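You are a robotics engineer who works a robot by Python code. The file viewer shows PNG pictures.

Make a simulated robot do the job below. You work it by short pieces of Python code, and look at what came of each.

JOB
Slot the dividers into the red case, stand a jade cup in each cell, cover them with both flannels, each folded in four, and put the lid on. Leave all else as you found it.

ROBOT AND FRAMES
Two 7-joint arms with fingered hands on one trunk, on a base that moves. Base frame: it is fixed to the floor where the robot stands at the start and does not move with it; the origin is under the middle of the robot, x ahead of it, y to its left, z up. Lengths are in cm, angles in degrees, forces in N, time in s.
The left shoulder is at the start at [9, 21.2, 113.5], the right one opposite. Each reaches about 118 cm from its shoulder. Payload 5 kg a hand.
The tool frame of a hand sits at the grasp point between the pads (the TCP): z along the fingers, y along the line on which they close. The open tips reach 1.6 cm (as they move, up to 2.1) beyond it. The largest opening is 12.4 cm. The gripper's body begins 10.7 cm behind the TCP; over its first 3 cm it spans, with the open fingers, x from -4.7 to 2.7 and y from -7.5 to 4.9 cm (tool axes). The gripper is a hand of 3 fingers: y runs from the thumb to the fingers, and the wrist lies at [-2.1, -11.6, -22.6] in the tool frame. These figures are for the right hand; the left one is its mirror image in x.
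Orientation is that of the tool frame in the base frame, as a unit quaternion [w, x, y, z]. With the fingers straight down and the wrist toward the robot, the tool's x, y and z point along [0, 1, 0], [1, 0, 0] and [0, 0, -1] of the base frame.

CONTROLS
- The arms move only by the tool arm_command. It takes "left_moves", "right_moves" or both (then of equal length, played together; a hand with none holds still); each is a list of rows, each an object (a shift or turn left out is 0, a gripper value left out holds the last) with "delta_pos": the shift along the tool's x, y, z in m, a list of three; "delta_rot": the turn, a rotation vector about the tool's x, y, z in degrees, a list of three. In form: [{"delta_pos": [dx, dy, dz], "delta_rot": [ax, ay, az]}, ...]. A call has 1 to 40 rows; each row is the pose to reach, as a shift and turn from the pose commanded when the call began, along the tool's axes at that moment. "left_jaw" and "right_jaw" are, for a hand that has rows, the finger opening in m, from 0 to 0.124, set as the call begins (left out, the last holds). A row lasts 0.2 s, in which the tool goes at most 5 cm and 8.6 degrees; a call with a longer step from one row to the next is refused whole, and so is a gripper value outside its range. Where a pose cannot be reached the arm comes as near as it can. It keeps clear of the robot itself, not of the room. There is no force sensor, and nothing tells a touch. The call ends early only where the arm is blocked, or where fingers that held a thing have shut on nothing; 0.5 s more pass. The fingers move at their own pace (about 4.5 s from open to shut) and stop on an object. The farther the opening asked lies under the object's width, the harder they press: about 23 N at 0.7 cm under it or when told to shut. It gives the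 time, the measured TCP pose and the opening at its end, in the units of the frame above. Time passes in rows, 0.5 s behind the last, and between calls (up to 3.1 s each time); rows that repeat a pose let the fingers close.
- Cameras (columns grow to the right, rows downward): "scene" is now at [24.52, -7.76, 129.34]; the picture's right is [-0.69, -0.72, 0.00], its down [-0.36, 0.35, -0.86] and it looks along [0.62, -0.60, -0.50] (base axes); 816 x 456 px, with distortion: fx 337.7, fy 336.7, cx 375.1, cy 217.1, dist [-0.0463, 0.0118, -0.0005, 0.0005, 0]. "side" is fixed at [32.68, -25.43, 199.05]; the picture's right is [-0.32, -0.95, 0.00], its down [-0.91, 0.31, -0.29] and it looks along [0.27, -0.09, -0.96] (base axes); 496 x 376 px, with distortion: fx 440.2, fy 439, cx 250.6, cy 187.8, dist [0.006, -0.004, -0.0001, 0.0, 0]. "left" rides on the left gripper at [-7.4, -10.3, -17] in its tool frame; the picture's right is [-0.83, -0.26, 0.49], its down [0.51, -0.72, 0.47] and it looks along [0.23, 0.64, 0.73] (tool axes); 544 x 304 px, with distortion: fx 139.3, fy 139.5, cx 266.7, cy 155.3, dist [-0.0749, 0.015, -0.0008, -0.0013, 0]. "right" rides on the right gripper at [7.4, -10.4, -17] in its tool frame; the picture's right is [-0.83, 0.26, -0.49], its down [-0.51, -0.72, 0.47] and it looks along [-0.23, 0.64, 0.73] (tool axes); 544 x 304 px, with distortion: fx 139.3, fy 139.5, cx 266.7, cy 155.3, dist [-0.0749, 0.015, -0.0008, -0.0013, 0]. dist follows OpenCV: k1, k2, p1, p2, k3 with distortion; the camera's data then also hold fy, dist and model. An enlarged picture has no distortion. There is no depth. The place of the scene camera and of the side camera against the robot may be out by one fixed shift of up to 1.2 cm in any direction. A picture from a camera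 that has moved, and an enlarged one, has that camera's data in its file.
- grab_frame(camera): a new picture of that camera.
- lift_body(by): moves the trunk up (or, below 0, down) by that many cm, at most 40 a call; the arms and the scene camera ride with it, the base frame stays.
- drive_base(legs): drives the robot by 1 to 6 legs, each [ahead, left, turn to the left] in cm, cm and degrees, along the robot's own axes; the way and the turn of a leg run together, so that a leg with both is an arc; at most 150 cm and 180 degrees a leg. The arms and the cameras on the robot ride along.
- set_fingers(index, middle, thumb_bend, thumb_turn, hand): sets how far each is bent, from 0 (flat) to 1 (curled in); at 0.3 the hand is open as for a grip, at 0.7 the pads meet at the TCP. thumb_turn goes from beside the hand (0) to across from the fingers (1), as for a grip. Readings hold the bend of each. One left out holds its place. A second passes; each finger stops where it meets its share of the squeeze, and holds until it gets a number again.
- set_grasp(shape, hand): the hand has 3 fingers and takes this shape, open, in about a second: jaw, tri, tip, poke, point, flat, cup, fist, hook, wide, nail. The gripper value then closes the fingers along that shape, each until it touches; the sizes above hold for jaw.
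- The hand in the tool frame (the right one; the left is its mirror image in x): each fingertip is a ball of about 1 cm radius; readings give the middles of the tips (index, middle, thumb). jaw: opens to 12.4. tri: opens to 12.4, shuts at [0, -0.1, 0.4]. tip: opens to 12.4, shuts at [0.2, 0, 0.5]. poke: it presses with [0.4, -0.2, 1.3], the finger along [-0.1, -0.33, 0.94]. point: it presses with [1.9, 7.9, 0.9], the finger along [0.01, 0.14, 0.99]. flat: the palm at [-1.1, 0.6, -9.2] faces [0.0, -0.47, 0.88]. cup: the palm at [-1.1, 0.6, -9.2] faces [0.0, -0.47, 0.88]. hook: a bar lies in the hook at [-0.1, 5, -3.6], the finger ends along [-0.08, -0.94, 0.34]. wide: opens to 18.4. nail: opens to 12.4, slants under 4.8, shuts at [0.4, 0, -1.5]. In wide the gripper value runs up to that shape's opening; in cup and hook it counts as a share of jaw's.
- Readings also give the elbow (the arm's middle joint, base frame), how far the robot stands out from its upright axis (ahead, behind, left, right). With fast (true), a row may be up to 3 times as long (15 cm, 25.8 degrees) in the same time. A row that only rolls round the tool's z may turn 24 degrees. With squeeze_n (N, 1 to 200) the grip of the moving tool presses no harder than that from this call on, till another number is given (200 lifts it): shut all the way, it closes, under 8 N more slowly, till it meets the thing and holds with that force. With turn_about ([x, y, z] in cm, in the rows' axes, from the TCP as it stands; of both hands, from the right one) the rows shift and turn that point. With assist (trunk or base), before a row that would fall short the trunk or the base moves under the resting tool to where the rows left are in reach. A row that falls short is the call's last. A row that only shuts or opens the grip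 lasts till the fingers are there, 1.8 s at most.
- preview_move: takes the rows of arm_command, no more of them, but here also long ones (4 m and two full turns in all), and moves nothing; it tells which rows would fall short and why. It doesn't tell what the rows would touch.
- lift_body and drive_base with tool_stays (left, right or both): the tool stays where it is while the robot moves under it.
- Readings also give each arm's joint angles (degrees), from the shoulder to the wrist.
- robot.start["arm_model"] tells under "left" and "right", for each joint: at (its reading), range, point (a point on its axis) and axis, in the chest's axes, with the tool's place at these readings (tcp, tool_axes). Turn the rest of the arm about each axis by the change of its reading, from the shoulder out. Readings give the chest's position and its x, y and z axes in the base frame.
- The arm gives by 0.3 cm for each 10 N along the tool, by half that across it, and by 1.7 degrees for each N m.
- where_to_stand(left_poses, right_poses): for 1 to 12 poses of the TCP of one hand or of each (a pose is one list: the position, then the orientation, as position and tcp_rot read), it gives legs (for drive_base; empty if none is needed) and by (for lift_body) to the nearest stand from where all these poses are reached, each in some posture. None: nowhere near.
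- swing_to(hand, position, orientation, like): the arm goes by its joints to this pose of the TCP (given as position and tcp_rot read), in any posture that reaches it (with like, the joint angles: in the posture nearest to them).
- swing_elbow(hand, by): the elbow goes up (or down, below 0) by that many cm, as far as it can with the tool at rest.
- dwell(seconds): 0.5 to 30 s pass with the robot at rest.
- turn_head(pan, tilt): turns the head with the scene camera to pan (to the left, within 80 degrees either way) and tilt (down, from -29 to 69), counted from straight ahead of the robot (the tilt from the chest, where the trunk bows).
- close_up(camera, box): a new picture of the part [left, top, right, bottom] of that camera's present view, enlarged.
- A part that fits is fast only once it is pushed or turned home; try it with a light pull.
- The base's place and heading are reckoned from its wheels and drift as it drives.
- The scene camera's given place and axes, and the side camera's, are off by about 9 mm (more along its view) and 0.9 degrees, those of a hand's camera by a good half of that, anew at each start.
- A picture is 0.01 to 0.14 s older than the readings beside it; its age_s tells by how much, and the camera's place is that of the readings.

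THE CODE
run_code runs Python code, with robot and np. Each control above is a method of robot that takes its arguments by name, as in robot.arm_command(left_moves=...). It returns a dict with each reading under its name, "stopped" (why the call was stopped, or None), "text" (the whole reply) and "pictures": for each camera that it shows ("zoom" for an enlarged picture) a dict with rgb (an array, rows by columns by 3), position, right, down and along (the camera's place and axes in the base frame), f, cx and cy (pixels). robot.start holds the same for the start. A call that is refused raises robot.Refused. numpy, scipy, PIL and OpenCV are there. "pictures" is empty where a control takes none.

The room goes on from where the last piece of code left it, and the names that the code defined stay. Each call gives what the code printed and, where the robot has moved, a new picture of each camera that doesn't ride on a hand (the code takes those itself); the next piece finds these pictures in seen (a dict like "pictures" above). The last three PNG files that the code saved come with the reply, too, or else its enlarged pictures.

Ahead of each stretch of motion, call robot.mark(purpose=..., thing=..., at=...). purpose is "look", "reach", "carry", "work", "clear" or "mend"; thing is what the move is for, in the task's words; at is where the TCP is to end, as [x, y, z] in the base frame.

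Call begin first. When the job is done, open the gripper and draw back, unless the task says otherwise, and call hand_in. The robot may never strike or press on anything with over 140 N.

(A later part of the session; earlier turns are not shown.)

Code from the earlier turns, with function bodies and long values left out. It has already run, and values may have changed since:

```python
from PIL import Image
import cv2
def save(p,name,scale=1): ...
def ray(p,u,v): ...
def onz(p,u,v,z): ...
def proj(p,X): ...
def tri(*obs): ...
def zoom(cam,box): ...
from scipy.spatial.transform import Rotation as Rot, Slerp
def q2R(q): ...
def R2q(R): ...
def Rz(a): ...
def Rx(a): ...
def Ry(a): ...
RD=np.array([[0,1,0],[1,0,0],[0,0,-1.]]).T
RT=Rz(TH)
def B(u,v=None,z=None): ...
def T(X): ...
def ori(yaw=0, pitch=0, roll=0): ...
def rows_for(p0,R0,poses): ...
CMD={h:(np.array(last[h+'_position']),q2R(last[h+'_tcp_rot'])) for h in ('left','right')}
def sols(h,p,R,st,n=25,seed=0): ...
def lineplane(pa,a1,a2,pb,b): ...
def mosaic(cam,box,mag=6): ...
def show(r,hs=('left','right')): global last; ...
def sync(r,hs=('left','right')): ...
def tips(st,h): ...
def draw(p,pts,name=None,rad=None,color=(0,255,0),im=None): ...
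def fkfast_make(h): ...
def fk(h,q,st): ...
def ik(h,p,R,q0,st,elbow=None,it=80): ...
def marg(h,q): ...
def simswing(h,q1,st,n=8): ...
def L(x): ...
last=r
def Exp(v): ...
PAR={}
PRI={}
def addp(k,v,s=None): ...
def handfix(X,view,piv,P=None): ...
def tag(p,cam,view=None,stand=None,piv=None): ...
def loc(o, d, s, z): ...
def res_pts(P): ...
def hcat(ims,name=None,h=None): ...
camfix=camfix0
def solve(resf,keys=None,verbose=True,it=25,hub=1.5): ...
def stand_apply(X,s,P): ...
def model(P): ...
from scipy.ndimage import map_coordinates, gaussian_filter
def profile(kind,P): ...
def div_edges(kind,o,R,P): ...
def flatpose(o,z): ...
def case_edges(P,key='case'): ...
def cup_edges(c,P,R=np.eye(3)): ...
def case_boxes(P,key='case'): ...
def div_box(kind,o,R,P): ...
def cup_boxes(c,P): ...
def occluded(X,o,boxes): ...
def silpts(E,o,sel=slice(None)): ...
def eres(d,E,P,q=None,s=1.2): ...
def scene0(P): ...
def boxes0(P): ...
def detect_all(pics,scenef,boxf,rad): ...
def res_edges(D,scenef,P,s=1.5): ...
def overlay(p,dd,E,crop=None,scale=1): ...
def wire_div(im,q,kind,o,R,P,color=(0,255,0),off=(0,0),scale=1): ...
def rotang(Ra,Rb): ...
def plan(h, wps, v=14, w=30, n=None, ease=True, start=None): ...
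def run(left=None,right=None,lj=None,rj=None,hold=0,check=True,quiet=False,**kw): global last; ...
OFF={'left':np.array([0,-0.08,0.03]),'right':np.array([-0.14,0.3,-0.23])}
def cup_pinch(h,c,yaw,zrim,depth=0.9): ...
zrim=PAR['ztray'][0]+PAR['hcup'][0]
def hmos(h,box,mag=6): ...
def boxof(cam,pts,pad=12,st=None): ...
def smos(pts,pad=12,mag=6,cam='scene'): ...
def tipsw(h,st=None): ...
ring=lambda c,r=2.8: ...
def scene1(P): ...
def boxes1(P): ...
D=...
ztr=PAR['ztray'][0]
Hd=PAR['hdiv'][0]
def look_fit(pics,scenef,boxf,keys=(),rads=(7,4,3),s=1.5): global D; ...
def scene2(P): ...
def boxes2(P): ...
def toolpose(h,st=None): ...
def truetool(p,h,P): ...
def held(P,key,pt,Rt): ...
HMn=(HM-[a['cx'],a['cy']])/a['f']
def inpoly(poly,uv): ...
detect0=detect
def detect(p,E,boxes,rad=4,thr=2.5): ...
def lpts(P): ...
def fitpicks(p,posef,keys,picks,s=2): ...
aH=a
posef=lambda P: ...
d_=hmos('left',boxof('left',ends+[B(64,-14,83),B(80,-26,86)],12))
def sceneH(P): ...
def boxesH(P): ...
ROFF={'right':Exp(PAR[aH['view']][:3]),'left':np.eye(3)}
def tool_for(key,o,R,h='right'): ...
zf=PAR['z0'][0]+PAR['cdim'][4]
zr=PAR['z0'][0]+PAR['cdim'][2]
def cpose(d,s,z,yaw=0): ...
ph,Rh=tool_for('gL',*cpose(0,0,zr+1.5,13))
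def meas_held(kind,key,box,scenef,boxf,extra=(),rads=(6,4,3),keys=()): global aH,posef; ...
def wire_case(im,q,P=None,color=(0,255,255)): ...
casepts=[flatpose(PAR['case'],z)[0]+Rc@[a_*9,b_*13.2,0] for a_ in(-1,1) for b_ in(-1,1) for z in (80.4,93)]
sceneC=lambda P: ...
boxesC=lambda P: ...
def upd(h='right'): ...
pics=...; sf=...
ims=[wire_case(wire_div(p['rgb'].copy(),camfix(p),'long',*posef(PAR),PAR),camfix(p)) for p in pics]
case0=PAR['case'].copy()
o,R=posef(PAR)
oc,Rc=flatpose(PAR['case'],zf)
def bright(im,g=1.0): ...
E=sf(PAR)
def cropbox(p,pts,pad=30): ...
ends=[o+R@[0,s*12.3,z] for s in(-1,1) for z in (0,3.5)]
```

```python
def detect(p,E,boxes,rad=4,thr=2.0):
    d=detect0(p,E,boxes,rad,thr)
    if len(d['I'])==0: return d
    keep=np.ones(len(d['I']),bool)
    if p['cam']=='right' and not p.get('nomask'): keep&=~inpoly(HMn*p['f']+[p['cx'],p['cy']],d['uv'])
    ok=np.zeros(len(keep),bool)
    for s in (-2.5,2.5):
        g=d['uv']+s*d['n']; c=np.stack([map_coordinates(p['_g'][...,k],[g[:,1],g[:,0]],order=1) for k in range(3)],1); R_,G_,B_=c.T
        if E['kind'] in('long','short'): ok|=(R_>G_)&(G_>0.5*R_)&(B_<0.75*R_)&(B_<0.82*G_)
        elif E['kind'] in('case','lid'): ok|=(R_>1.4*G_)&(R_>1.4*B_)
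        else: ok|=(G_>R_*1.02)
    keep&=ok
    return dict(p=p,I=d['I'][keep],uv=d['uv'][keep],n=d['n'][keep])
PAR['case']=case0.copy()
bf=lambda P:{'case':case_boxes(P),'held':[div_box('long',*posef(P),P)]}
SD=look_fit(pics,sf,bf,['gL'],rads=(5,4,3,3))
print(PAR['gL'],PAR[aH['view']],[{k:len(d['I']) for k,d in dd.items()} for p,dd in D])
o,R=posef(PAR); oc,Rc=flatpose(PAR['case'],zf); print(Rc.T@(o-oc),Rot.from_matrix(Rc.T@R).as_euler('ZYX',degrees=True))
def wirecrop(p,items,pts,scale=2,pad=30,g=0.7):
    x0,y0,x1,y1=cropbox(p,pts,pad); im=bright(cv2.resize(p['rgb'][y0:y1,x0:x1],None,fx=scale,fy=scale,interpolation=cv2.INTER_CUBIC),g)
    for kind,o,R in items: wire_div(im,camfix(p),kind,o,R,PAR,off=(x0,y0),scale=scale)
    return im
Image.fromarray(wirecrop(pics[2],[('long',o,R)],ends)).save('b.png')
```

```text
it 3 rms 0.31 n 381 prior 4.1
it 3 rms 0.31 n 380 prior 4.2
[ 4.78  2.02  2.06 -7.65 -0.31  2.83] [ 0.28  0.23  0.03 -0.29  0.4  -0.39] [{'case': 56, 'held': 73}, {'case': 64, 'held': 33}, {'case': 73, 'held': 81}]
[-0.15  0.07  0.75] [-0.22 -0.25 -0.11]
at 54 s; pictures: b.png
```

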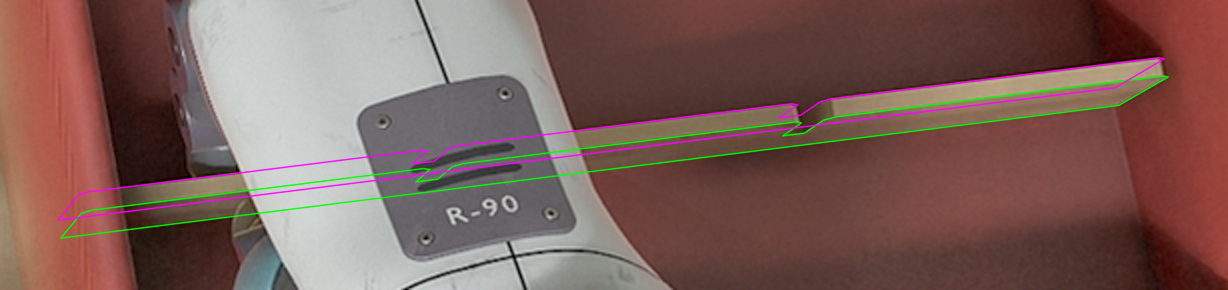

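```python
upd()
r=run(right=plan('right',[tool_for('gL',*cpose(0,0,zf-0.03,0))+(1.5,)]),hold=1)
pics,sf=meas_held('long','gL',[150,70,420,304],sceneC,boxesC,[lambda:smos(casepts,5,cam='side')],rads=(4,3,3))
```

```text
t 54.6 None
right T [ 56.25 -42.42  84.23] err [-0.01  0.11  0.06] 0.3 open 0.0 q [ 56  32 -30  88  43 -63  -2] elb [ -1. -42.  97.]
  tips [[0.8, 0.98, 0.51], [-1.56, 0.91, 0.56], [-0.05, -0.96, 0.34]] [0.7, 0.7, 0.7, 1.0]
it 3 rms 0.3 n 270 prior 2.5
it 3 rms 0.32 n 270 prior 2.5
grip [ 4.65  1.99  2.06 -7.68 -0.34  2.81] view [ 0.25  0.17 -0.01 -0.26  0.41 -0.43] [{'case': 49, 'held': 70}, {'case': 69, 'held': 82}]
in case [-0.05  0.    0.01] rot [-0.26  0.06 -0.05] sd [0.29 0.16 0.08 0.03 0.02 0.03] [0.05 0.06 0.04 0.01 0.01 0.02]
at 55 s; pictures: scene, side, 340_zoom.png, 341_zoom.png, 342_zoom.png
```

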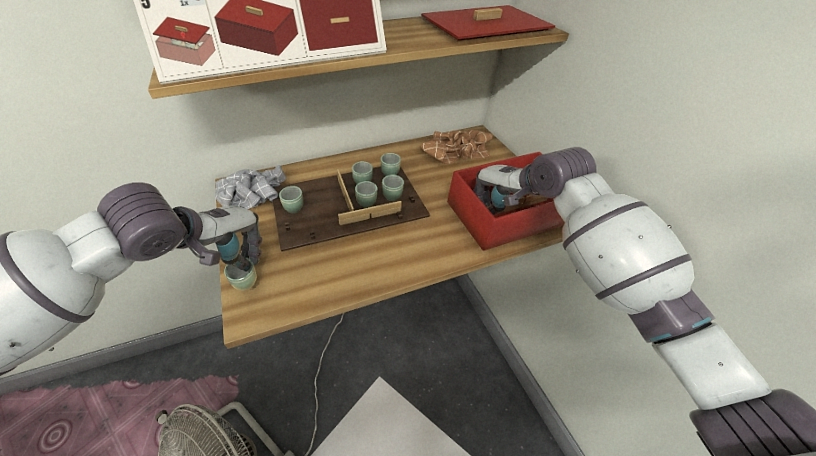

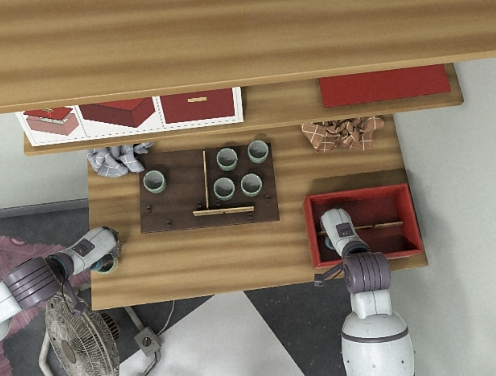

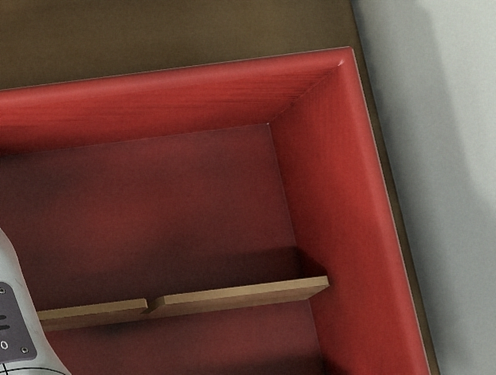

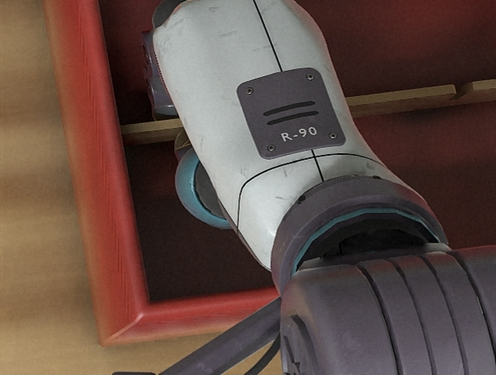

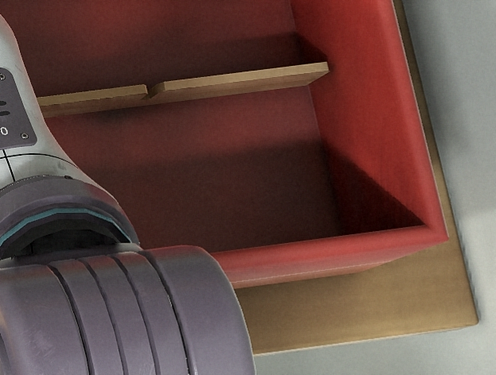

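```python
def tiny(): Image.fromarray(np.zeros((8,8,3),np.uint8)).save('t.png')
robot.mark(purpose='clear',thing='long divider',at=L(CMD['right'][0]+[0,0,11]))
r=run(right=[CMD['right']],rj=2.4,check=False)
pt,Rt=toolpose('right',d_['st']); pt=pt+[-0.25,0.38,-0.26]; s_=500/d_['rgb'].shape[0]
for nme,(u,v),x in [('DIP',(1068,313),1.9),('PIP',(997,229),2.1),('thumbIP',(1177,231),1.45),('thumb2',(1187,20),1.6)]:
    o,w=ray(camfix(d_),(u-962)/s_,v/s_); o=Rt.T@(o-pt);w=Rt.T@w; print(nme,o+w*(x-o[0])/w[0])
addp('longC',[PAR['case'][0]-0.05,PAR['case'][1],-0.2,0],[.5,.5,3,5])
def longpose(P):
    o,R=flatpose(P['longC'],P['z0'][0]+P['cdim'][4]); return o,R@Ry(P['longC'][3])
sceneCL=lambda P:{'case':case_edges(P),'long':div_edges('long',*longpose(P),P)}; boxesCL=lambda P:{'case':case_boxes(P),'long':[div_box('long',*longpose(P),P)]}
a=hmos('right',[150,70,420,304]); c=smos(casepts,5,cam='side')
look_fit([a,c],sceneCL,boxesCL,['longC'],rads=(7,4,3)); print(PAR['longC'][:3]-PAR['case'],PAR['longC'][3])
Image.fromarray(wirecrop(a,[('long',*longpose(PAR))],ends,1)).save('a.png')
```

```text
t 56.0 None
right T [ 56.24 -42.46  84.14] err [-0.03  0.07 -0.03] 0.3 open 2.25 q [ 56  32 -30  88  43 -63  -2] elb [ -1. -42.  97.]
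  tips [[0.8, 2.2, 0.46], [-1.5, 2.18, 0.46], [0.03, -2.31, 0.45]] [0.62, 0.62, 0.63, 1.0]
DIP [ 1.9   2.34 -0.75]
PIP [ 2.1   3.47 -3.7 ]
thumbIP [ 1.45 -1.91 -1.78]
thumb2 [ 1.6  -3.55 -5.64]
it 3 rms 0.33 n 267 prior 2.3
[-0.06 -0.01 -0.23] 0.10525924480093324
at 56 s; pictures: scene, side, a.png
```

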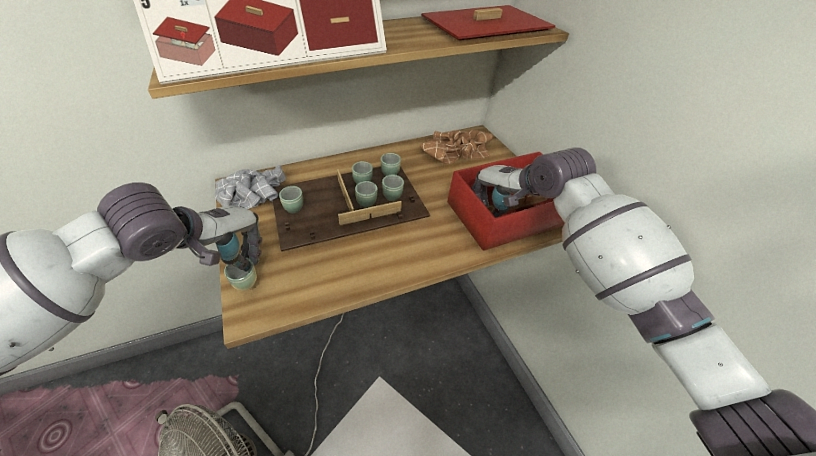

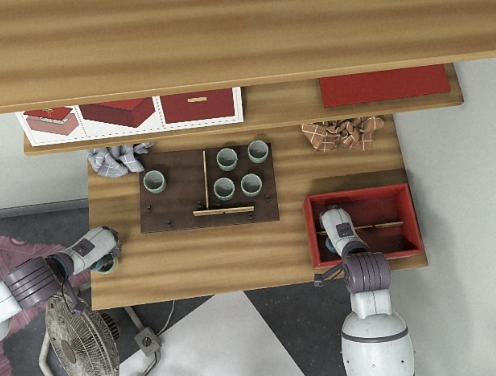

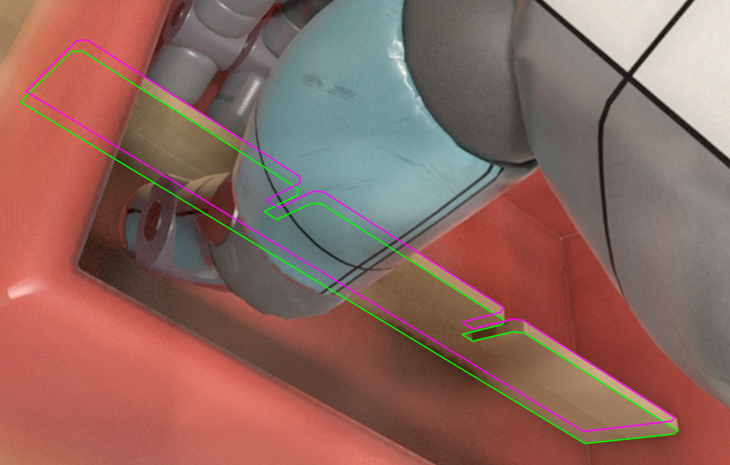

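```python
def simpath(h,poses,q0=None,st=None,every=4,k=0.0,pr=True):
    st=st or last; q=np.array(q0 if q0 is not None else st[h+'_joint angles'],float); out=[]
    for i,(p,R) in enumerate(poses):
        q,e,a_,P=ik(h,p,R,q,st,it=12); out.append((q.copy(),P))
        if pr and (i%every==every-1 or i==len(poses)-1): print('  ',i,T(p).round(0),q.round(0).astype(int),'m',round(marg(h,q)),'e',round(e,1),'elb',T(P[3]).round(0),'wr',T(P[5]).round(0))
    return out
st_prev=d_['st']; simpath('right',plan('right',[(B(58,-13,96.8),None,16),(B(55.2,-32,97),Rh,18),(ph,Rh,12)],start=toolpose('right',st_prev)),st=st_prev,every=99)
o2,R2=flatpose(PAR['s2'],ztr)
Rg=ori(PAR['s2'][2])@Ry(-25)@Rx(-4.7)
OFFt=np.array([-0.33,0.41,-0.23])
ball=o2+R2@[0,-2.3,Hd-1.5]
pg=ball-Rg@[0,-0.15,0.45]-OFFt
p0,R0=CMD['right']
pl=plan('right',[(p0+[0,0,4],R0,8),(p0+B(0,1,10.5),R0,14),(B(63,-22,96),ori(55)@Ry(-15),18),(pg+B(-1.6,0,4.6),Rg,14)],w=38)
print(len(pl)); sp=simpath('right',pl,every=5)
q=sp[-1][0]
Rp=ori(90)@Ry(-25)@Rx(-4.7)
simpath('right',plan('right',[(B(62,-15,97),Rg),(B(58.4,-45.7,96),Rp),(B(58.4,-45.7,84),Rp)],start=pl[-1]),q0=q,every=6);
```

```text
14 [ 54. -43.  95.] [ 63  37 -29  92  59 -71 -14] m 44 e 0.0 elb [  0. -46. 102.] wr [ 42. -48. 117.]
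21
   4 [ 56. -42.  92.] [ 61  34 -29  93  44 -70   0] m 45 e 0.0 elb [  1. -43. 100.] wr [ 43. -44. 114.]
   9 [ 59. -32.  96.] [ 67  30 -36  94  56 -73 -22] m 42 e 0.0 elb [  6. -43. 102.] wr [ 47. -37. 118.]
   14 [ 66. -19.  95.] [ 74  19 -45  84  67 -73 -53] m 42 e 0.0 elb [ 15. -37. 104.] wr [ 56. -28. 117.]
   19 [ 75. -12.  89.] [ 79   5 -46  54  79 -71 -93] m 28 e 0.0 elb [ 23. -28. 106.] wr [ 67. -25. 109.]
   20 [ 76. -11.  89.] [ 80   4 -46  52  80 -71 -95] m 27 e 0.0 elb [ 24. -27. 106.] wr [ 68. -25. 109.]
   5 [ 63. -14.  96.] [ 73  19 -44  85  80 -77 -78] m 38 e 0.0 elb [ 15. -37. 103.] wr [ 56. -27. 117.]
   11 [ 60. -29.  97.] [ 73  28 -38  81  89 -82 -89] m 33 e 0.0 elb [ 10. -42. 105.] wr [ 52. -42. 117.]
   17 [ 58. -46.  96.] [  79   31  -36   60   94  -91 -109] m 24 e 0.0 elb [ 10. -45. 109.] wr [ 51. -59. 116.]
   23 [ 58. -46.  84.] [  75   28  -37   51   92  -86 -119] m 29 e 0.0 elb [ 10. -43. 106.] wr [ 51. -59. 104.]
at 56 s; pictures: none, as the robot has not moved
```

```python
robot.mark(purpose='reach',thing='short divider',at=L(pg))
r=run(right=pl)
OFF['right']=OFFt.copy()
def sceneT(keys): return (lambda P:{k:v for k,v in scene0(P).items() if k in keys}),(lambda P:{k:v for k,v in boxes0(P).items() if k in keys})
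sfT,bfT=sceneT(('s1','s2','c1','c3','c4','c5','c6'))
traypts=[B(65,-6,82),B(65,-23,82),B(83,-11,85),B(76,5,86),B(80,-29,86)]
a=hmos('right',boxof('right',traypts,10)); b=smos(traypts,10); d_=hmos('left',boxof('left',traypts,10))
look_fit([a,b,d_],sfT,bfT); print(PAR[a['view']],[{k:len(d['I']) for k,d in dd.items()} for p,dd in D])
OFF['right']=PAR[a['view']][3:].copy()
ims=[]
for p in (a,b):
    im=draw(camfix(p),tipsw('right'),None,1.0)
    for k in ('s1','s2'): wire_div(im,camfix(p),'short',*flatpose(PAR[k],ztr),PAR)
    ims.append(im)
hcat(ims,'a.png',600);
```

```text
t 60.8 None
right T [ 75.57 -11.43  88.64] err [-0.02  0.    0.06] 0.3 open 2.27 q [ 80   4 -44  52  79 -72 -95] elb [ 24. -27. 106.]
  tips [[0.8, 2.2, 0.46], [-1.5, 2.18, 0.46], [0.03, -2.31, 0.45]] [0.62, 0.62, 0.63, 1.0]
it 3 rms 0.46 n 846 prior 16.1
[ 0.51  0.46  0.24 -0.42  0.48 -0.29] [{'s1': 69, 's2': 50, 'c1': 25, 'c3': 38, 'c4': 36, 'c5': 34, 'c6': 11}, {'s1': 70, 's2': 65, 'c1': 37, 'c3': 33, 'c4': 32, 'c5': 21, 'c6': 35}, {'s1': 87, 's2': 63, 'c1': 20, 'c3': 36, 'c4': 34, 'c5': 23, 'c6': 27}]
at 61 s; pictures: scene, side, a.png
```

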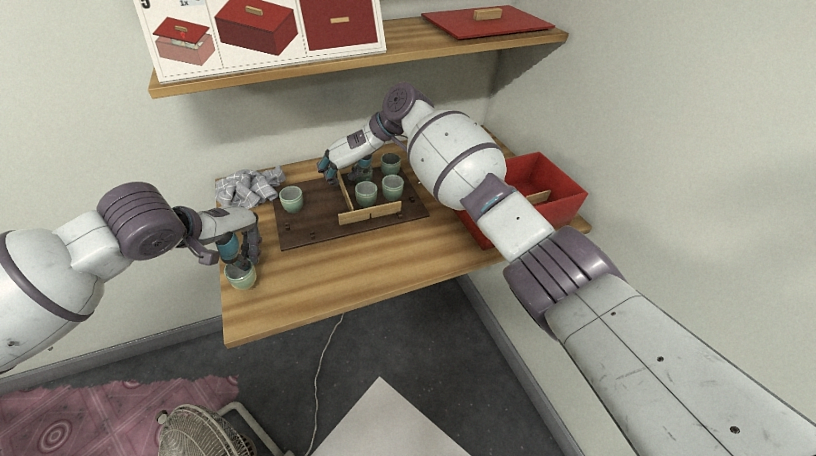

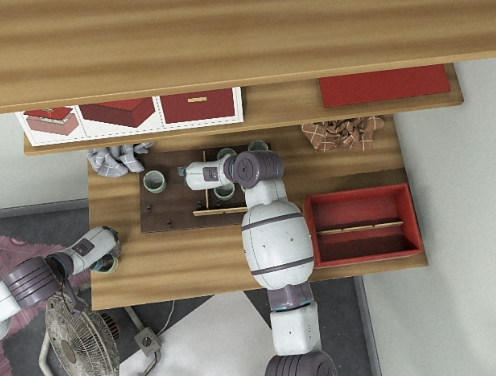

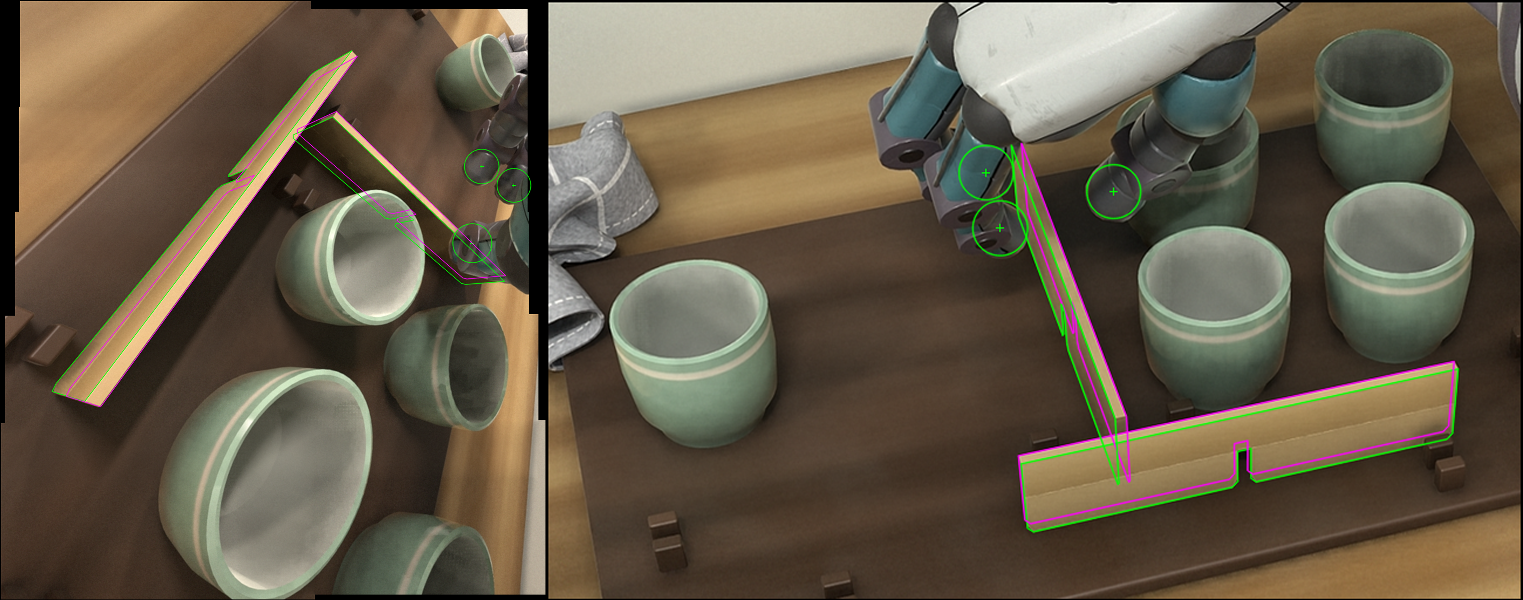

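```python
ball=o2+R2@[0,-2.2,Hd-1.5]
pg=ball-Rg@[0,-0.1,0.45]-OFF['right']
r=run(right=plan('right',[(pg+B(-0.15,0,2.2),Rg,5),(pg,Rg,4)]),rj=1.7,quiet=True)
r=run(right=[CMD['right']],rj=0,check=False,squeeze_n=14)
a=hmos('right',boxof('right',traypts,10)); b=smos(traypts,10)
sfT2,bfT2=sceneT(('s1','c1','c3','c4','c5','c6'))
look_fit([a,b],sfT2,bfT); print(PAR[a['view']])
ims=[]
for p in (a,b):
    im=draw(camfix(p),tipsw('right'),None,1.0)
    for k in ('s1','s2'): wire_div(im,camfix(p),'short',*flatpose(PAR[k],ztr),PAR)
    for i in (3,5): draw(camfix(p),ring(B(*PAR[f'c{i}'],zrim)),im=im)
    ims.append(im)
hcat(ims,'a.png',600);
```

```text
t 64.3 None
right T [ 77.18 -11.45  84.06] err [-0.01  0.07  0.02] 0.3 open 0.2 q [  80    0  -44   42   79  -69 -103] elb [ 25. -24. 106.]
  tips [[0.86, 1.12, 0.42], [-1.59, 0.92, 0.53], [-0.08, -0.91, 0.38]] [0.7, 0.7, 0.71, 1.0]
it 3 rms 0.38 n 393 prior 23.0
[ 0.64  0.58  0.36 -0.43  0.49 -0.33]
at 64 s; pictures: scene, side, a.png
```

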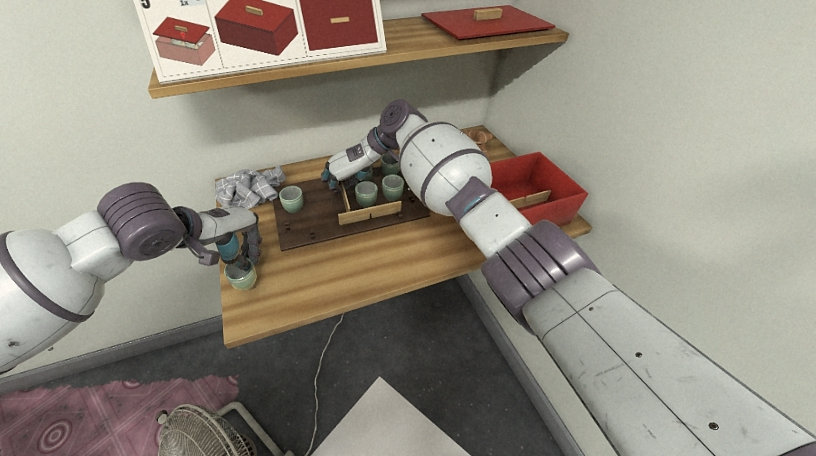

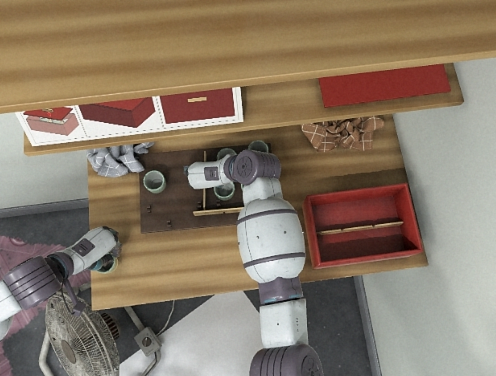

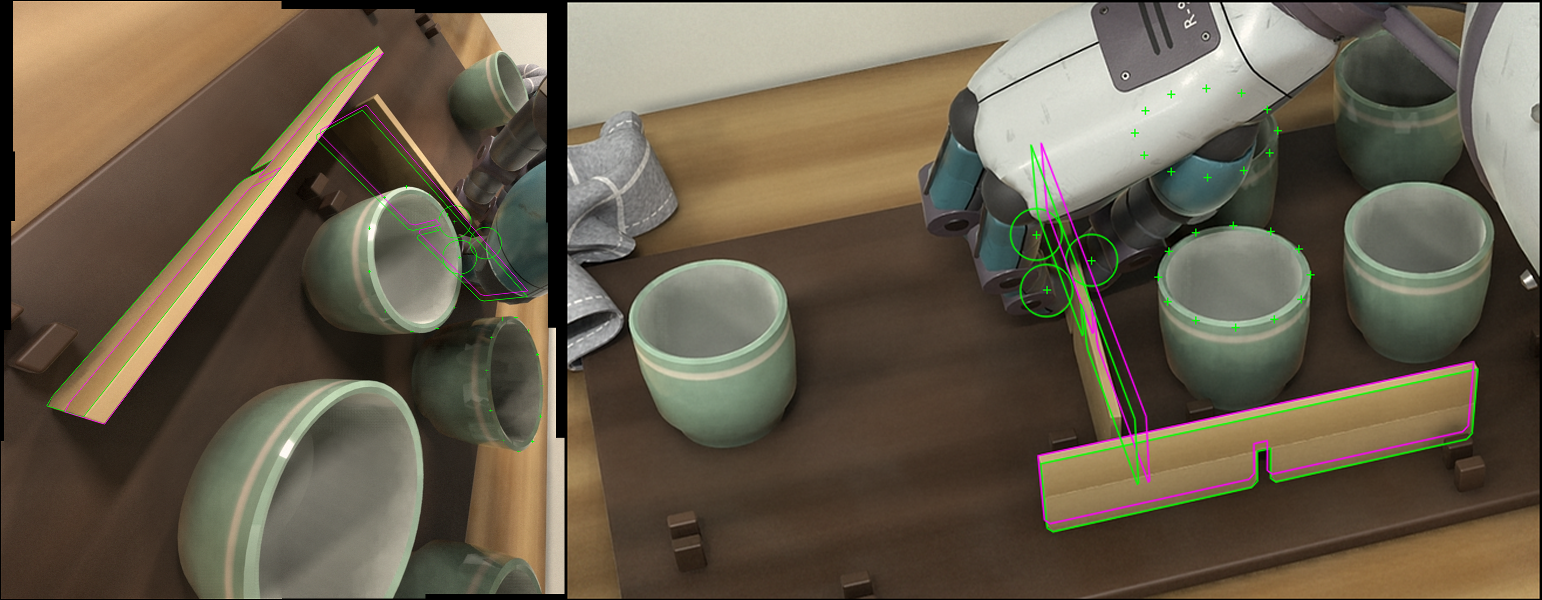

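```python
def grip_from(o,R,pt,Rt): return np.r_[Rot.from_matrix(Rt.T@R@RD).as_rotvec(degrees=True),Rt.T@(o-pt)]
aH=a; pt,Rt=truetool(a,'right',PAR)
Rn=Rz(-5.5)@R2; on=ball+Rn@[0,2.2,-(Hd-1.5)]
addp('g2',grip_from(on,Rn,pt,Rt),None); posef=lambda P:held(P,'g2',*truetool(aH,'right',P))
sf=lambda P:dict(sfT2(P),held=div_edges('short',*posef(P),P)); bf=lambda P:dict(bfT2(P),held=[div_box('short',*posef(P),P)])
d_=hmos('left',boxof('left',traypts,10))
look_fit([a,b,d_],sf,bf,['g2'],rads=(7,5,4,3)); o,R=posef(PAR); print(T(o),Rot.from_matrix(RT.T@R).as_euler('ZYX',degrees=True),[len(dd['held']['I']) for p,dd in D])
ends=[o+R@[0,s*8.1,z] for s in(-1,1) for z in (0,3.5)]
hcat([wirecrop(p,[('short',o,R)],ends,2,g=1) for p in (a,b,d_)],'a.png',450)
upd()
ph,Rh=tool_for('g2',*cpose(0,4.2,zr+1.5,90+15)); print(T(ph))
pl=plan('right',[(pg+B(0,0,4.3),Rg,7),(pg+B(-6,-1,10),Rg,14),(B(63,-28,96.5),Rh,20),(ph,Rh,16)])
simpath('right',pl,every=6);
```

```text
it 4 rms 0.55 n 702 prior 29.9
[ 74.69 -10.77  81.32] [84.12 -2.11 -0.28] [26, 15, 43]
[ 58.54 -45.6   95.18]
   5 [ 75. -12.  92.] [ 80   5 -44  57  78 -73 -92] m 28 e 0.0 elb [ 23. -28. 106.] wr [ 67. -25. 112.]
   11 [ 63. -28.  96.] [  81   20  -41   63   91  -96 -111] m 19 e 0.0 elb [ 17. -39. 109.] wr [ 60. -42. 118.]
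   17 [ 59. -45.  95.] [  85   26  -40   47   92 -103 -127] m 12 e 0.0 elb [ 15. -43. 112.] wr [ 56. -59. 116.]
   18 [ 59. -46.  95.] [  86   26  -40   46   92 -104 -128] m 11 e 0.0 elb [ 15. -43. 113.] wr [ 56. -60. 116.]
at 64 s; pictures: a.png
```

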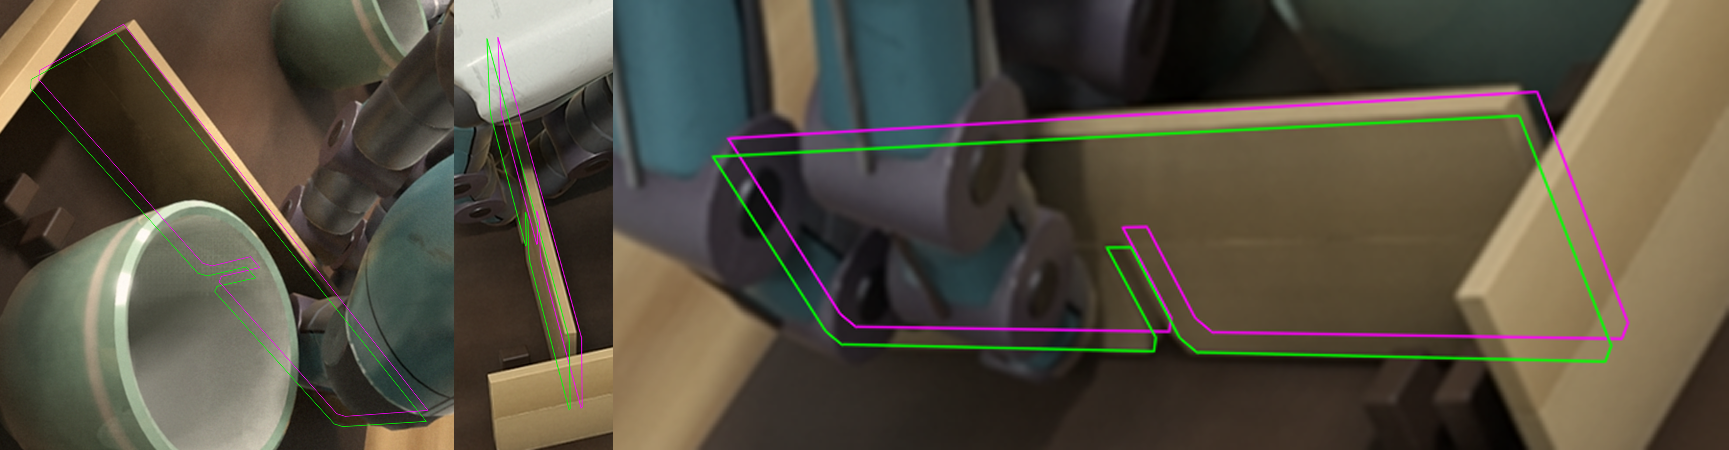

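```python
ph,Rh=tool_for('g2',*cpose(0,4.2,zr+1.5,90-15))
robot.mark(purpose='carry',thing='short divider',at=L(tool_for('g2',*cpose(0,4.2,zf,90))[0]))
r=run(right=plan('right',[(pg+B(0,0,4.4),Rg,7),(pg+B(-6,-1,10.2),Rg,14),(B(63,-28,96.5),Rh,20),(ph,Rh,16)]))
OFF['right']=np.array([-0.35,0.42,-0.38])
aH=hmos('right',[120,40,420,304],mag=5); posef=lambda P:held(P,'g2',*truetool(aH,'right',P))
b=smos(casepts+[CMD['right'][0]+[0,0,3]],8); c=smos(casepts,8,cam='side')
look_fit([aH,b,c],sceneCL,boxesCL,rads=(12,8,5,3)); print(PAR[aH['view']])
ims=[wire_div(wire_case(wire_div(p['rgb'].copy(),camfix(p),'short',*posef(PAR),PAR),camfix(p)),camfix(p),'long',*longpose(PAR),PAR) for p in (aH,b,c)]
hcat(ims[:1],'a.png',800);hcat(ims[1:],'b.png',550);
```

```text
t 68.6 None
right T [ 58.57 -46.57  95.13] err [ 0.03  0.07 -0.05] 0.4 open 0.18 q [ 76  33 -34  66  89 -84 -98] elb [  7. -46. 107.]
  tips [[0.86, 1.12, 0.42], [-1.57, 0.88, 0.41], [-0.08, -0.91, 0.38]] [0.7, 0.7, 0.71, 1.0]
it 3 rms 0.35 n 482 prior 25.9
[ 0.89  0.39  0.19 -0.22  0.51 -0.29]
at 69 s; pictures: scene, side, a.png, b.png
```

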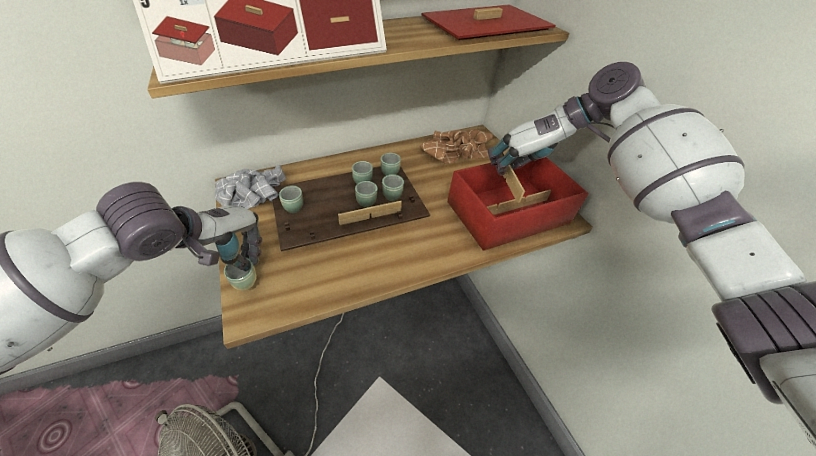

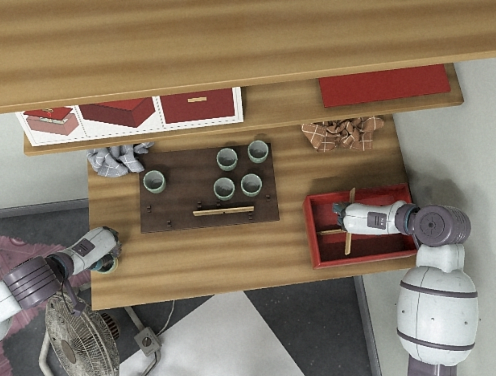

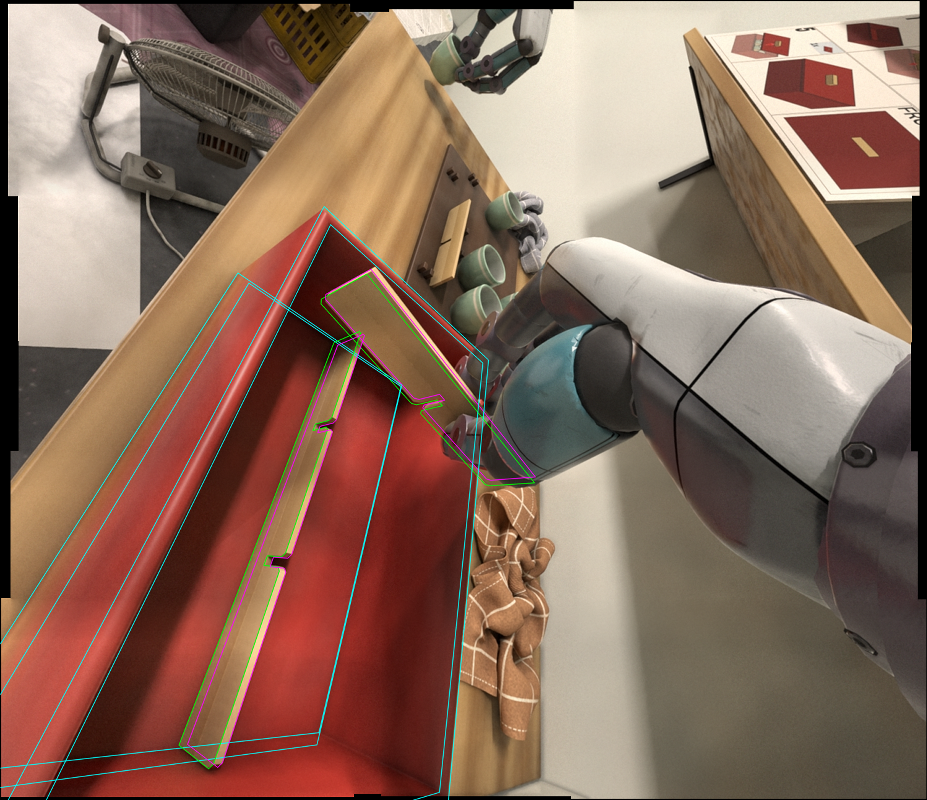

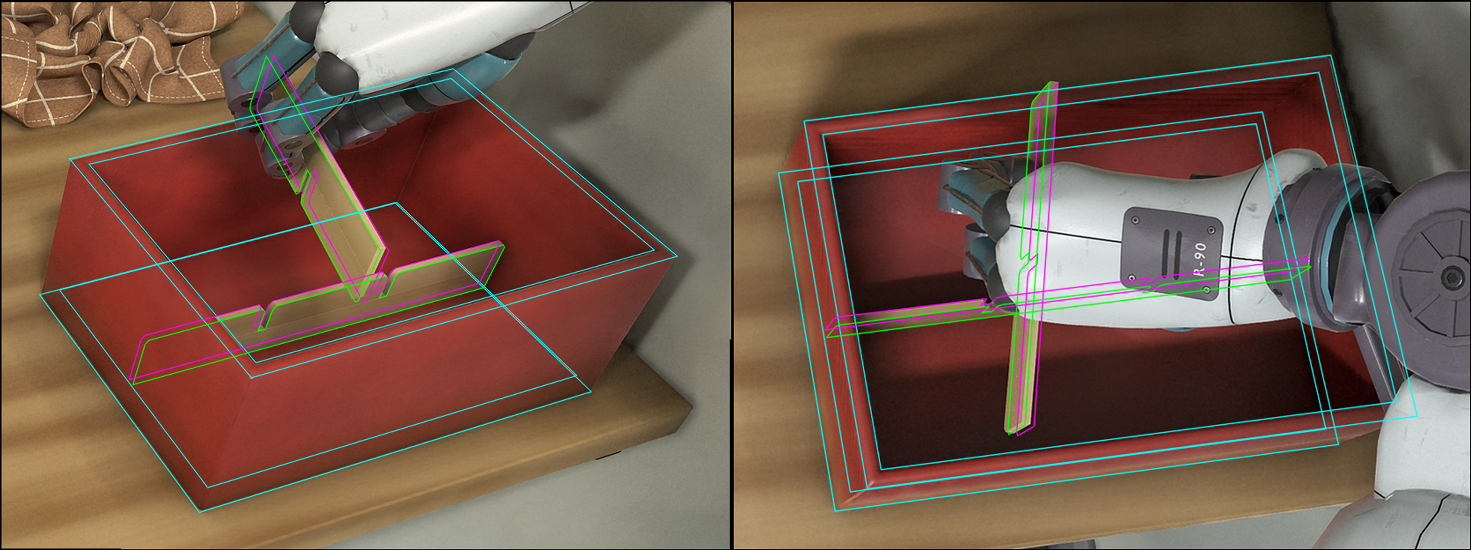

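```python
sf=lambda P:dict(sceneCL(P),held=div_edges('short',*posef(P),P)); bf=lambda P:dict(boxesCL(P),held=[div_box('short',*posef(P),P)])
PRI[aH['view']]=(PRI[aH['view']][0],np.array([.6,.6,.6,.3,.3,.3]))
pics=[aH,b,c]
SD=look_fit(pics,sf,bf,['g2','longC'],rads=(6,5,4,3,3))
def report(key):
    o,R=posef(PAR); ol,Rl=longpose(PAR); oc,Rc=flatpose(PAR['case'],zf)
    print('long',Rc.T@(ol-oc),PAR['longC'][2]-PAR['case'][2],PAR['longC'][3].round(2),[{k:len(d['I']) for k,d in dd.items()} for p,dd in D])
    print('held in case',Rc.T@(o-oc),Rot.from_matrix(Rc.T@R).as_euler('ZYX',degrees=True),'grip',PAR[key],'view',PAR[aH['view']])
    return o,R
o,R=report('g2')
pt,Rt=truetool(aH,'right',PAR)
for nme,x in dict(tip=(0.86,1.1,0.42),DIP=(0.9,2.4,-0.75),PIP=(0.95,3.5,-3.7),ttip=(-0.05,-0.95,0.38),tIP=(0,-1.9,-1.8)).items(): print(nme,R.T@(pt+Rt@x-o))
ends=[o+R@[0,s*8.1,z] for s in(-1,1) for z in (0,3.5)]
hcat([wirecrop(p,[('short',o,R),('long',*longpose(PAR))],ends,2,g=0.9) for p in pics],'a.png',560);
```

```text
it 3 rms 0.33 n 645 prior 5.1
it 3 rms 0.33 n 645 prior 5.0
long [-0.05  0.    0.  ] -0.2635306352152776 0.1 [{'case': 69, 'long': 114, 'held': 56}, {'case': 94, 'long': 94, 'held': 61}, {'case': 65, 'long': 41, 'held': 51}]
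held in case [ 0.33  4.35 11.3 ] [74.22 -0.86 -0.02] grip [ 4.07 23.46  5.93  2.7   0.21  1.36] view [ 1.14  0.39  0.27 -0.23  0.46 -0.27]
tip [ 0.96 -1.21  1.64]
DIP [ 2.14 -0.56  2.75]
PIP [2.96 0.77 5.49]
ttip [-1.   -2.26  1.94]
tIP [-2.14 -1.46  3.87]
at 69 s; pictures: a.png
```

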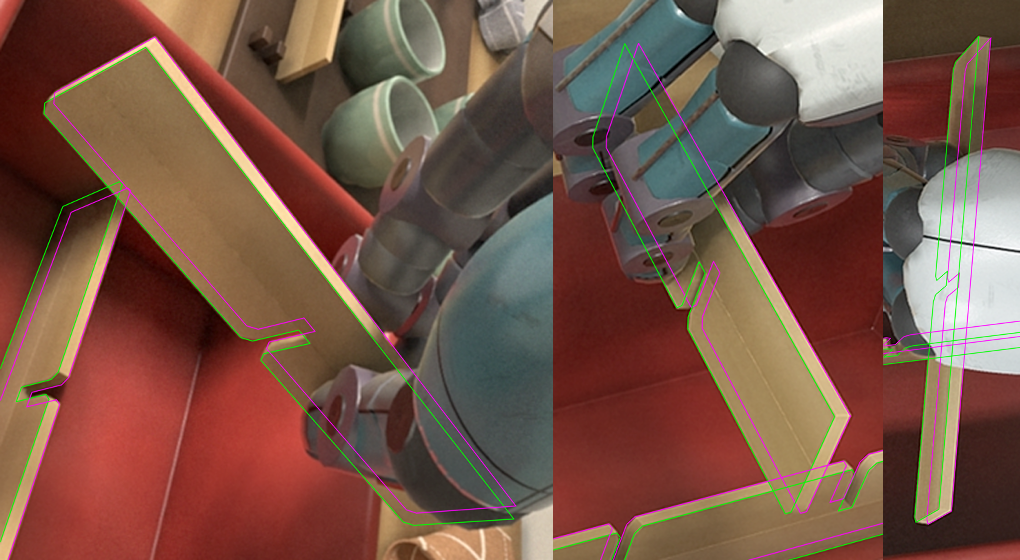

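```python
upd()
sN=4.2
def spose(z,yaw=90,s=4.2,d=None):
    ol,Rl=longpose(PAR); oc,Rc=flatpose(PAR['case'],zf); x=Rc.T@(ol+Rl@[0,s,0]-oc)
    return cpose((x[0]*0.5 if d is None else d),x[1],z,yaw)
r=run(right=plan('right',[tool_for('g2',*spose(zr-1.0,75))+(5,),tool_for('g2',*spose(zf+5.2,87))+(5,),tool_for('g2',*spose(zf+4.1,90))+(3,)],w=12),rj=0,squeeze_n=5,hold=1)
def meas_short(key,extra=True,box=(120,40,420,304),rads=(7,5,4,3,3),keys=('longC',)):
    global aH,posef,pics
    aH=hmos('right',list(box),mag=5); posef=lambda P:held(P,key,*truetool(aH,'right',P))
    PAR[aH['view']][:3]=Rot.from_matrix(ROFF['right']).as_rotvec(degrees=True); PRI[aH['view']]=(PAR[aH['view']].copy(),np.array([.4,.4,.4,.2,.2,.2]))
    pics=[aH,smos(casepts,5),smos(casepts,5,cam='side')]
    sf=lambda P:dict(sceneCL(P),held=div_edges('short',*posef(P),P)); bf=lambda P:dict(boxesCL(P),held=[div_box('short',*posef(P),P)])
    look_fit(pics,sf,bf,[key]+list(keys),rads=rads)
    o,R=report(key); ends=[o+R@[0,s*8.1,z] for s in(-1,1) for z in (-3,3.5)]
    hcat([wirecrop(p,[('short',o,R),('long',*longpose(PAR))],ends,2,g=0.8) for p in pics],'a.png',560)
def look_fit(pics,scenef,boxf,keys=(),rads=(7,4,3),s=1.5):
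    global D
    for i,rad in enumerate(rads):
        D=detect_all(pics,scenef,boxf,rad)
        SD=solve(lambda P:res_edges(D,scenef,P,s),list(keys)+list({p['view'] for p in pics if p['view']}),it=6,verbose=i==len(rads)-1)
    return SD
meas_short('g2')
```

```text
t 71.6 None
right T [ 58.21 -46.19  88.09] err [-0.09  0.04  0.1 ] 0.2 open 0.08 q [  77   28  -37   53   90  -91 -119] elb [ 11. -43. 107.]
  tips [[0.89, 1.17, 0.41], [-1.51, 0.8, 0.44], [-0.08, -1.17, 0.39]] [0.7, 0.7, 0.7, 1.0]
it 3 rms 0.4 n 431 prior 2.6
long [-0.06  0.05  0.  ] -0.2284367076140846 0.12 [{'case': 34, 'long': 92, 'held': 12}, {'case': 84, 'long': 85, 'held': 20}, {'case': 63, 'long': 22, 'held': 19}]
held in case [-0.23  4.18  4.06] [88.6  -0.97  1.48] grip [ 3.11 24.84  7.51  2.79  0.26  1.59] view [ 1.26  0.55  0.36 -0.33  0.44 -0.22]
at 72 s; pictures: scene, side, a.png
```

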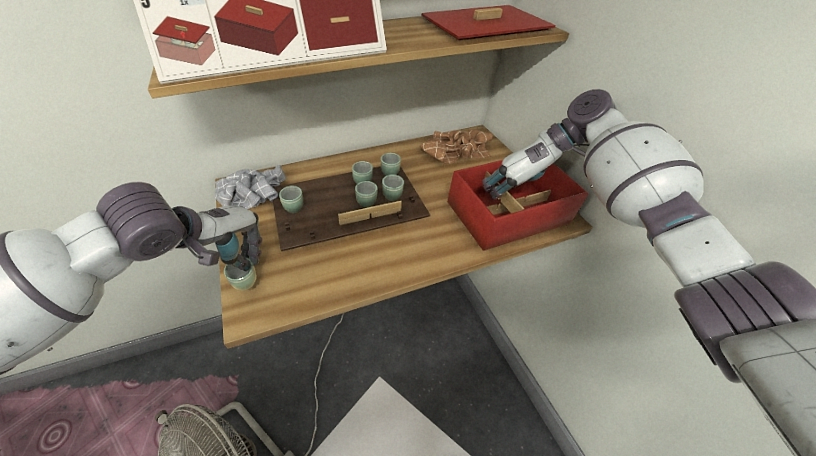

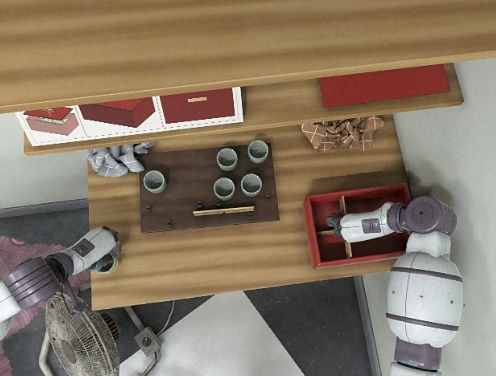

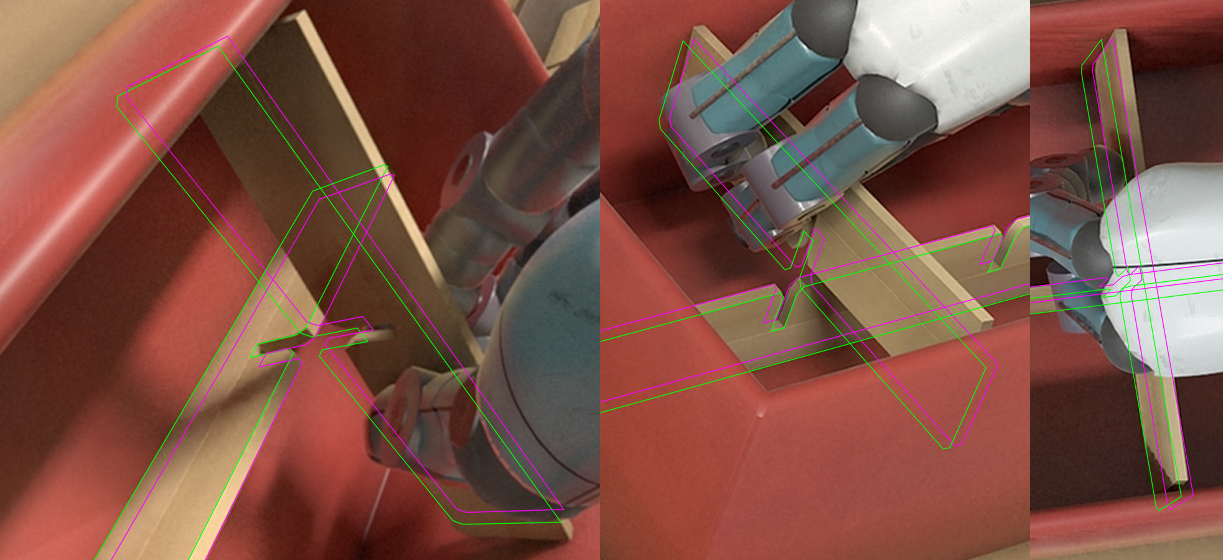

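```python
o,R=posef(PAR); ends=[o+R@[0,s*8.1,z] for s in(-1,1) for z in (-3,3.5)]
def panel_map(pics,ends,H,pad=30):
    out=[];x=0
    for p in pics:
        x0,y0,x1,y1=cropbox(p,ends,pad); s=H/(y1-y0); w=int((x1-x0)*s); out.append((x,x+w,x0,y0,s,p)); x+=w
    def f(u,v):
        for a_,b_,x0,y0,s,p in out:
            if a_<=u<b_: return p,(x0+(u-a_+.5)/s-.5,y0+(v+.5)/s-.5)
    return f
pm=panel_map(pics,ends,560)
def fitmulti(picks,keys,s=2):
    def f(P):
        o,R=posef(P); return np.concatenate([(proj(camfix(p,P),o+R@np.array(X,float))-uv)/s for X,(p,uv) in picks])
    return solve(f,keys)
H_=3.55
picks=[((0,8.1,H_),pm(301,13)),((0,8.1,H_),pm(989,321)),((0,-8.1,H_),pm(699,27)),((0,-8.1,H_),pm(1121,31)),((0,8.1,H_),pm(1181,481)),((-0.2,0,1.8),pm(391,334)),((-0.2,-8.1,H_),pm(571,538))]
fitmulti(picks,['g2']); report('g2')
sf=lambda P:dict(sceneCL(P),held=div_edges('short',*posef(P),P)); bf=lambda P:dict(boxesCL(P),held=[div_box('short',*posef(P),P)])
look_fit(pics,sf,bf,['g2','longC'],rads=(5,4,3,3))
o,R=report('g2'); ends=[o+R@[0,s*8.1,z] for s in(-1,1) for z in (-3,3.5)]
hcat([wirecrop(p,[('short',o,R),('long',*longpose(PAR))],ends,2,g=0.8) for p in pics],'a.png',700);
```

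```text
it 3 rms 0.38 n 14 prior 0.0
long [-0.06  0.05  0.  ] -0.2284367076140846 0.12 [{'case': 34, 'long': 92, 'held': 12}, {'case': 84, 'long': 85, 'held': 20}, {'case': 63, 'long': 22, 'held': 19}]
held in case [-0.3   3.83  5.03] [85.83  5.47  6.49] grip [ 9.63 30.27  9.48  2.5  -0.04  0.64] view [ 1.26  0.55  0.36 -0.33  0.44 -0.22]
it 3 rms 0.44 n 465 prior 2.3
long [-0.05  0.02  0.  ] -0.22974268114564297 -0.1 [{'case': 34, 'long': 88, 'held': 25}, {'case': 84, 'long': 83, 'held': 30}, {'case': 63, 'long': 21, 'held': 37}]
held in case [-0.16  3.87  5.11] [86.18  4.99  5.41] grip [ 9.27 29.2   9.07  2.34  0.02  0.63] view [ 1.35  0.5   0.35 -0.32  0.4  -0.22]
at 72 s; pictures: a.png
```

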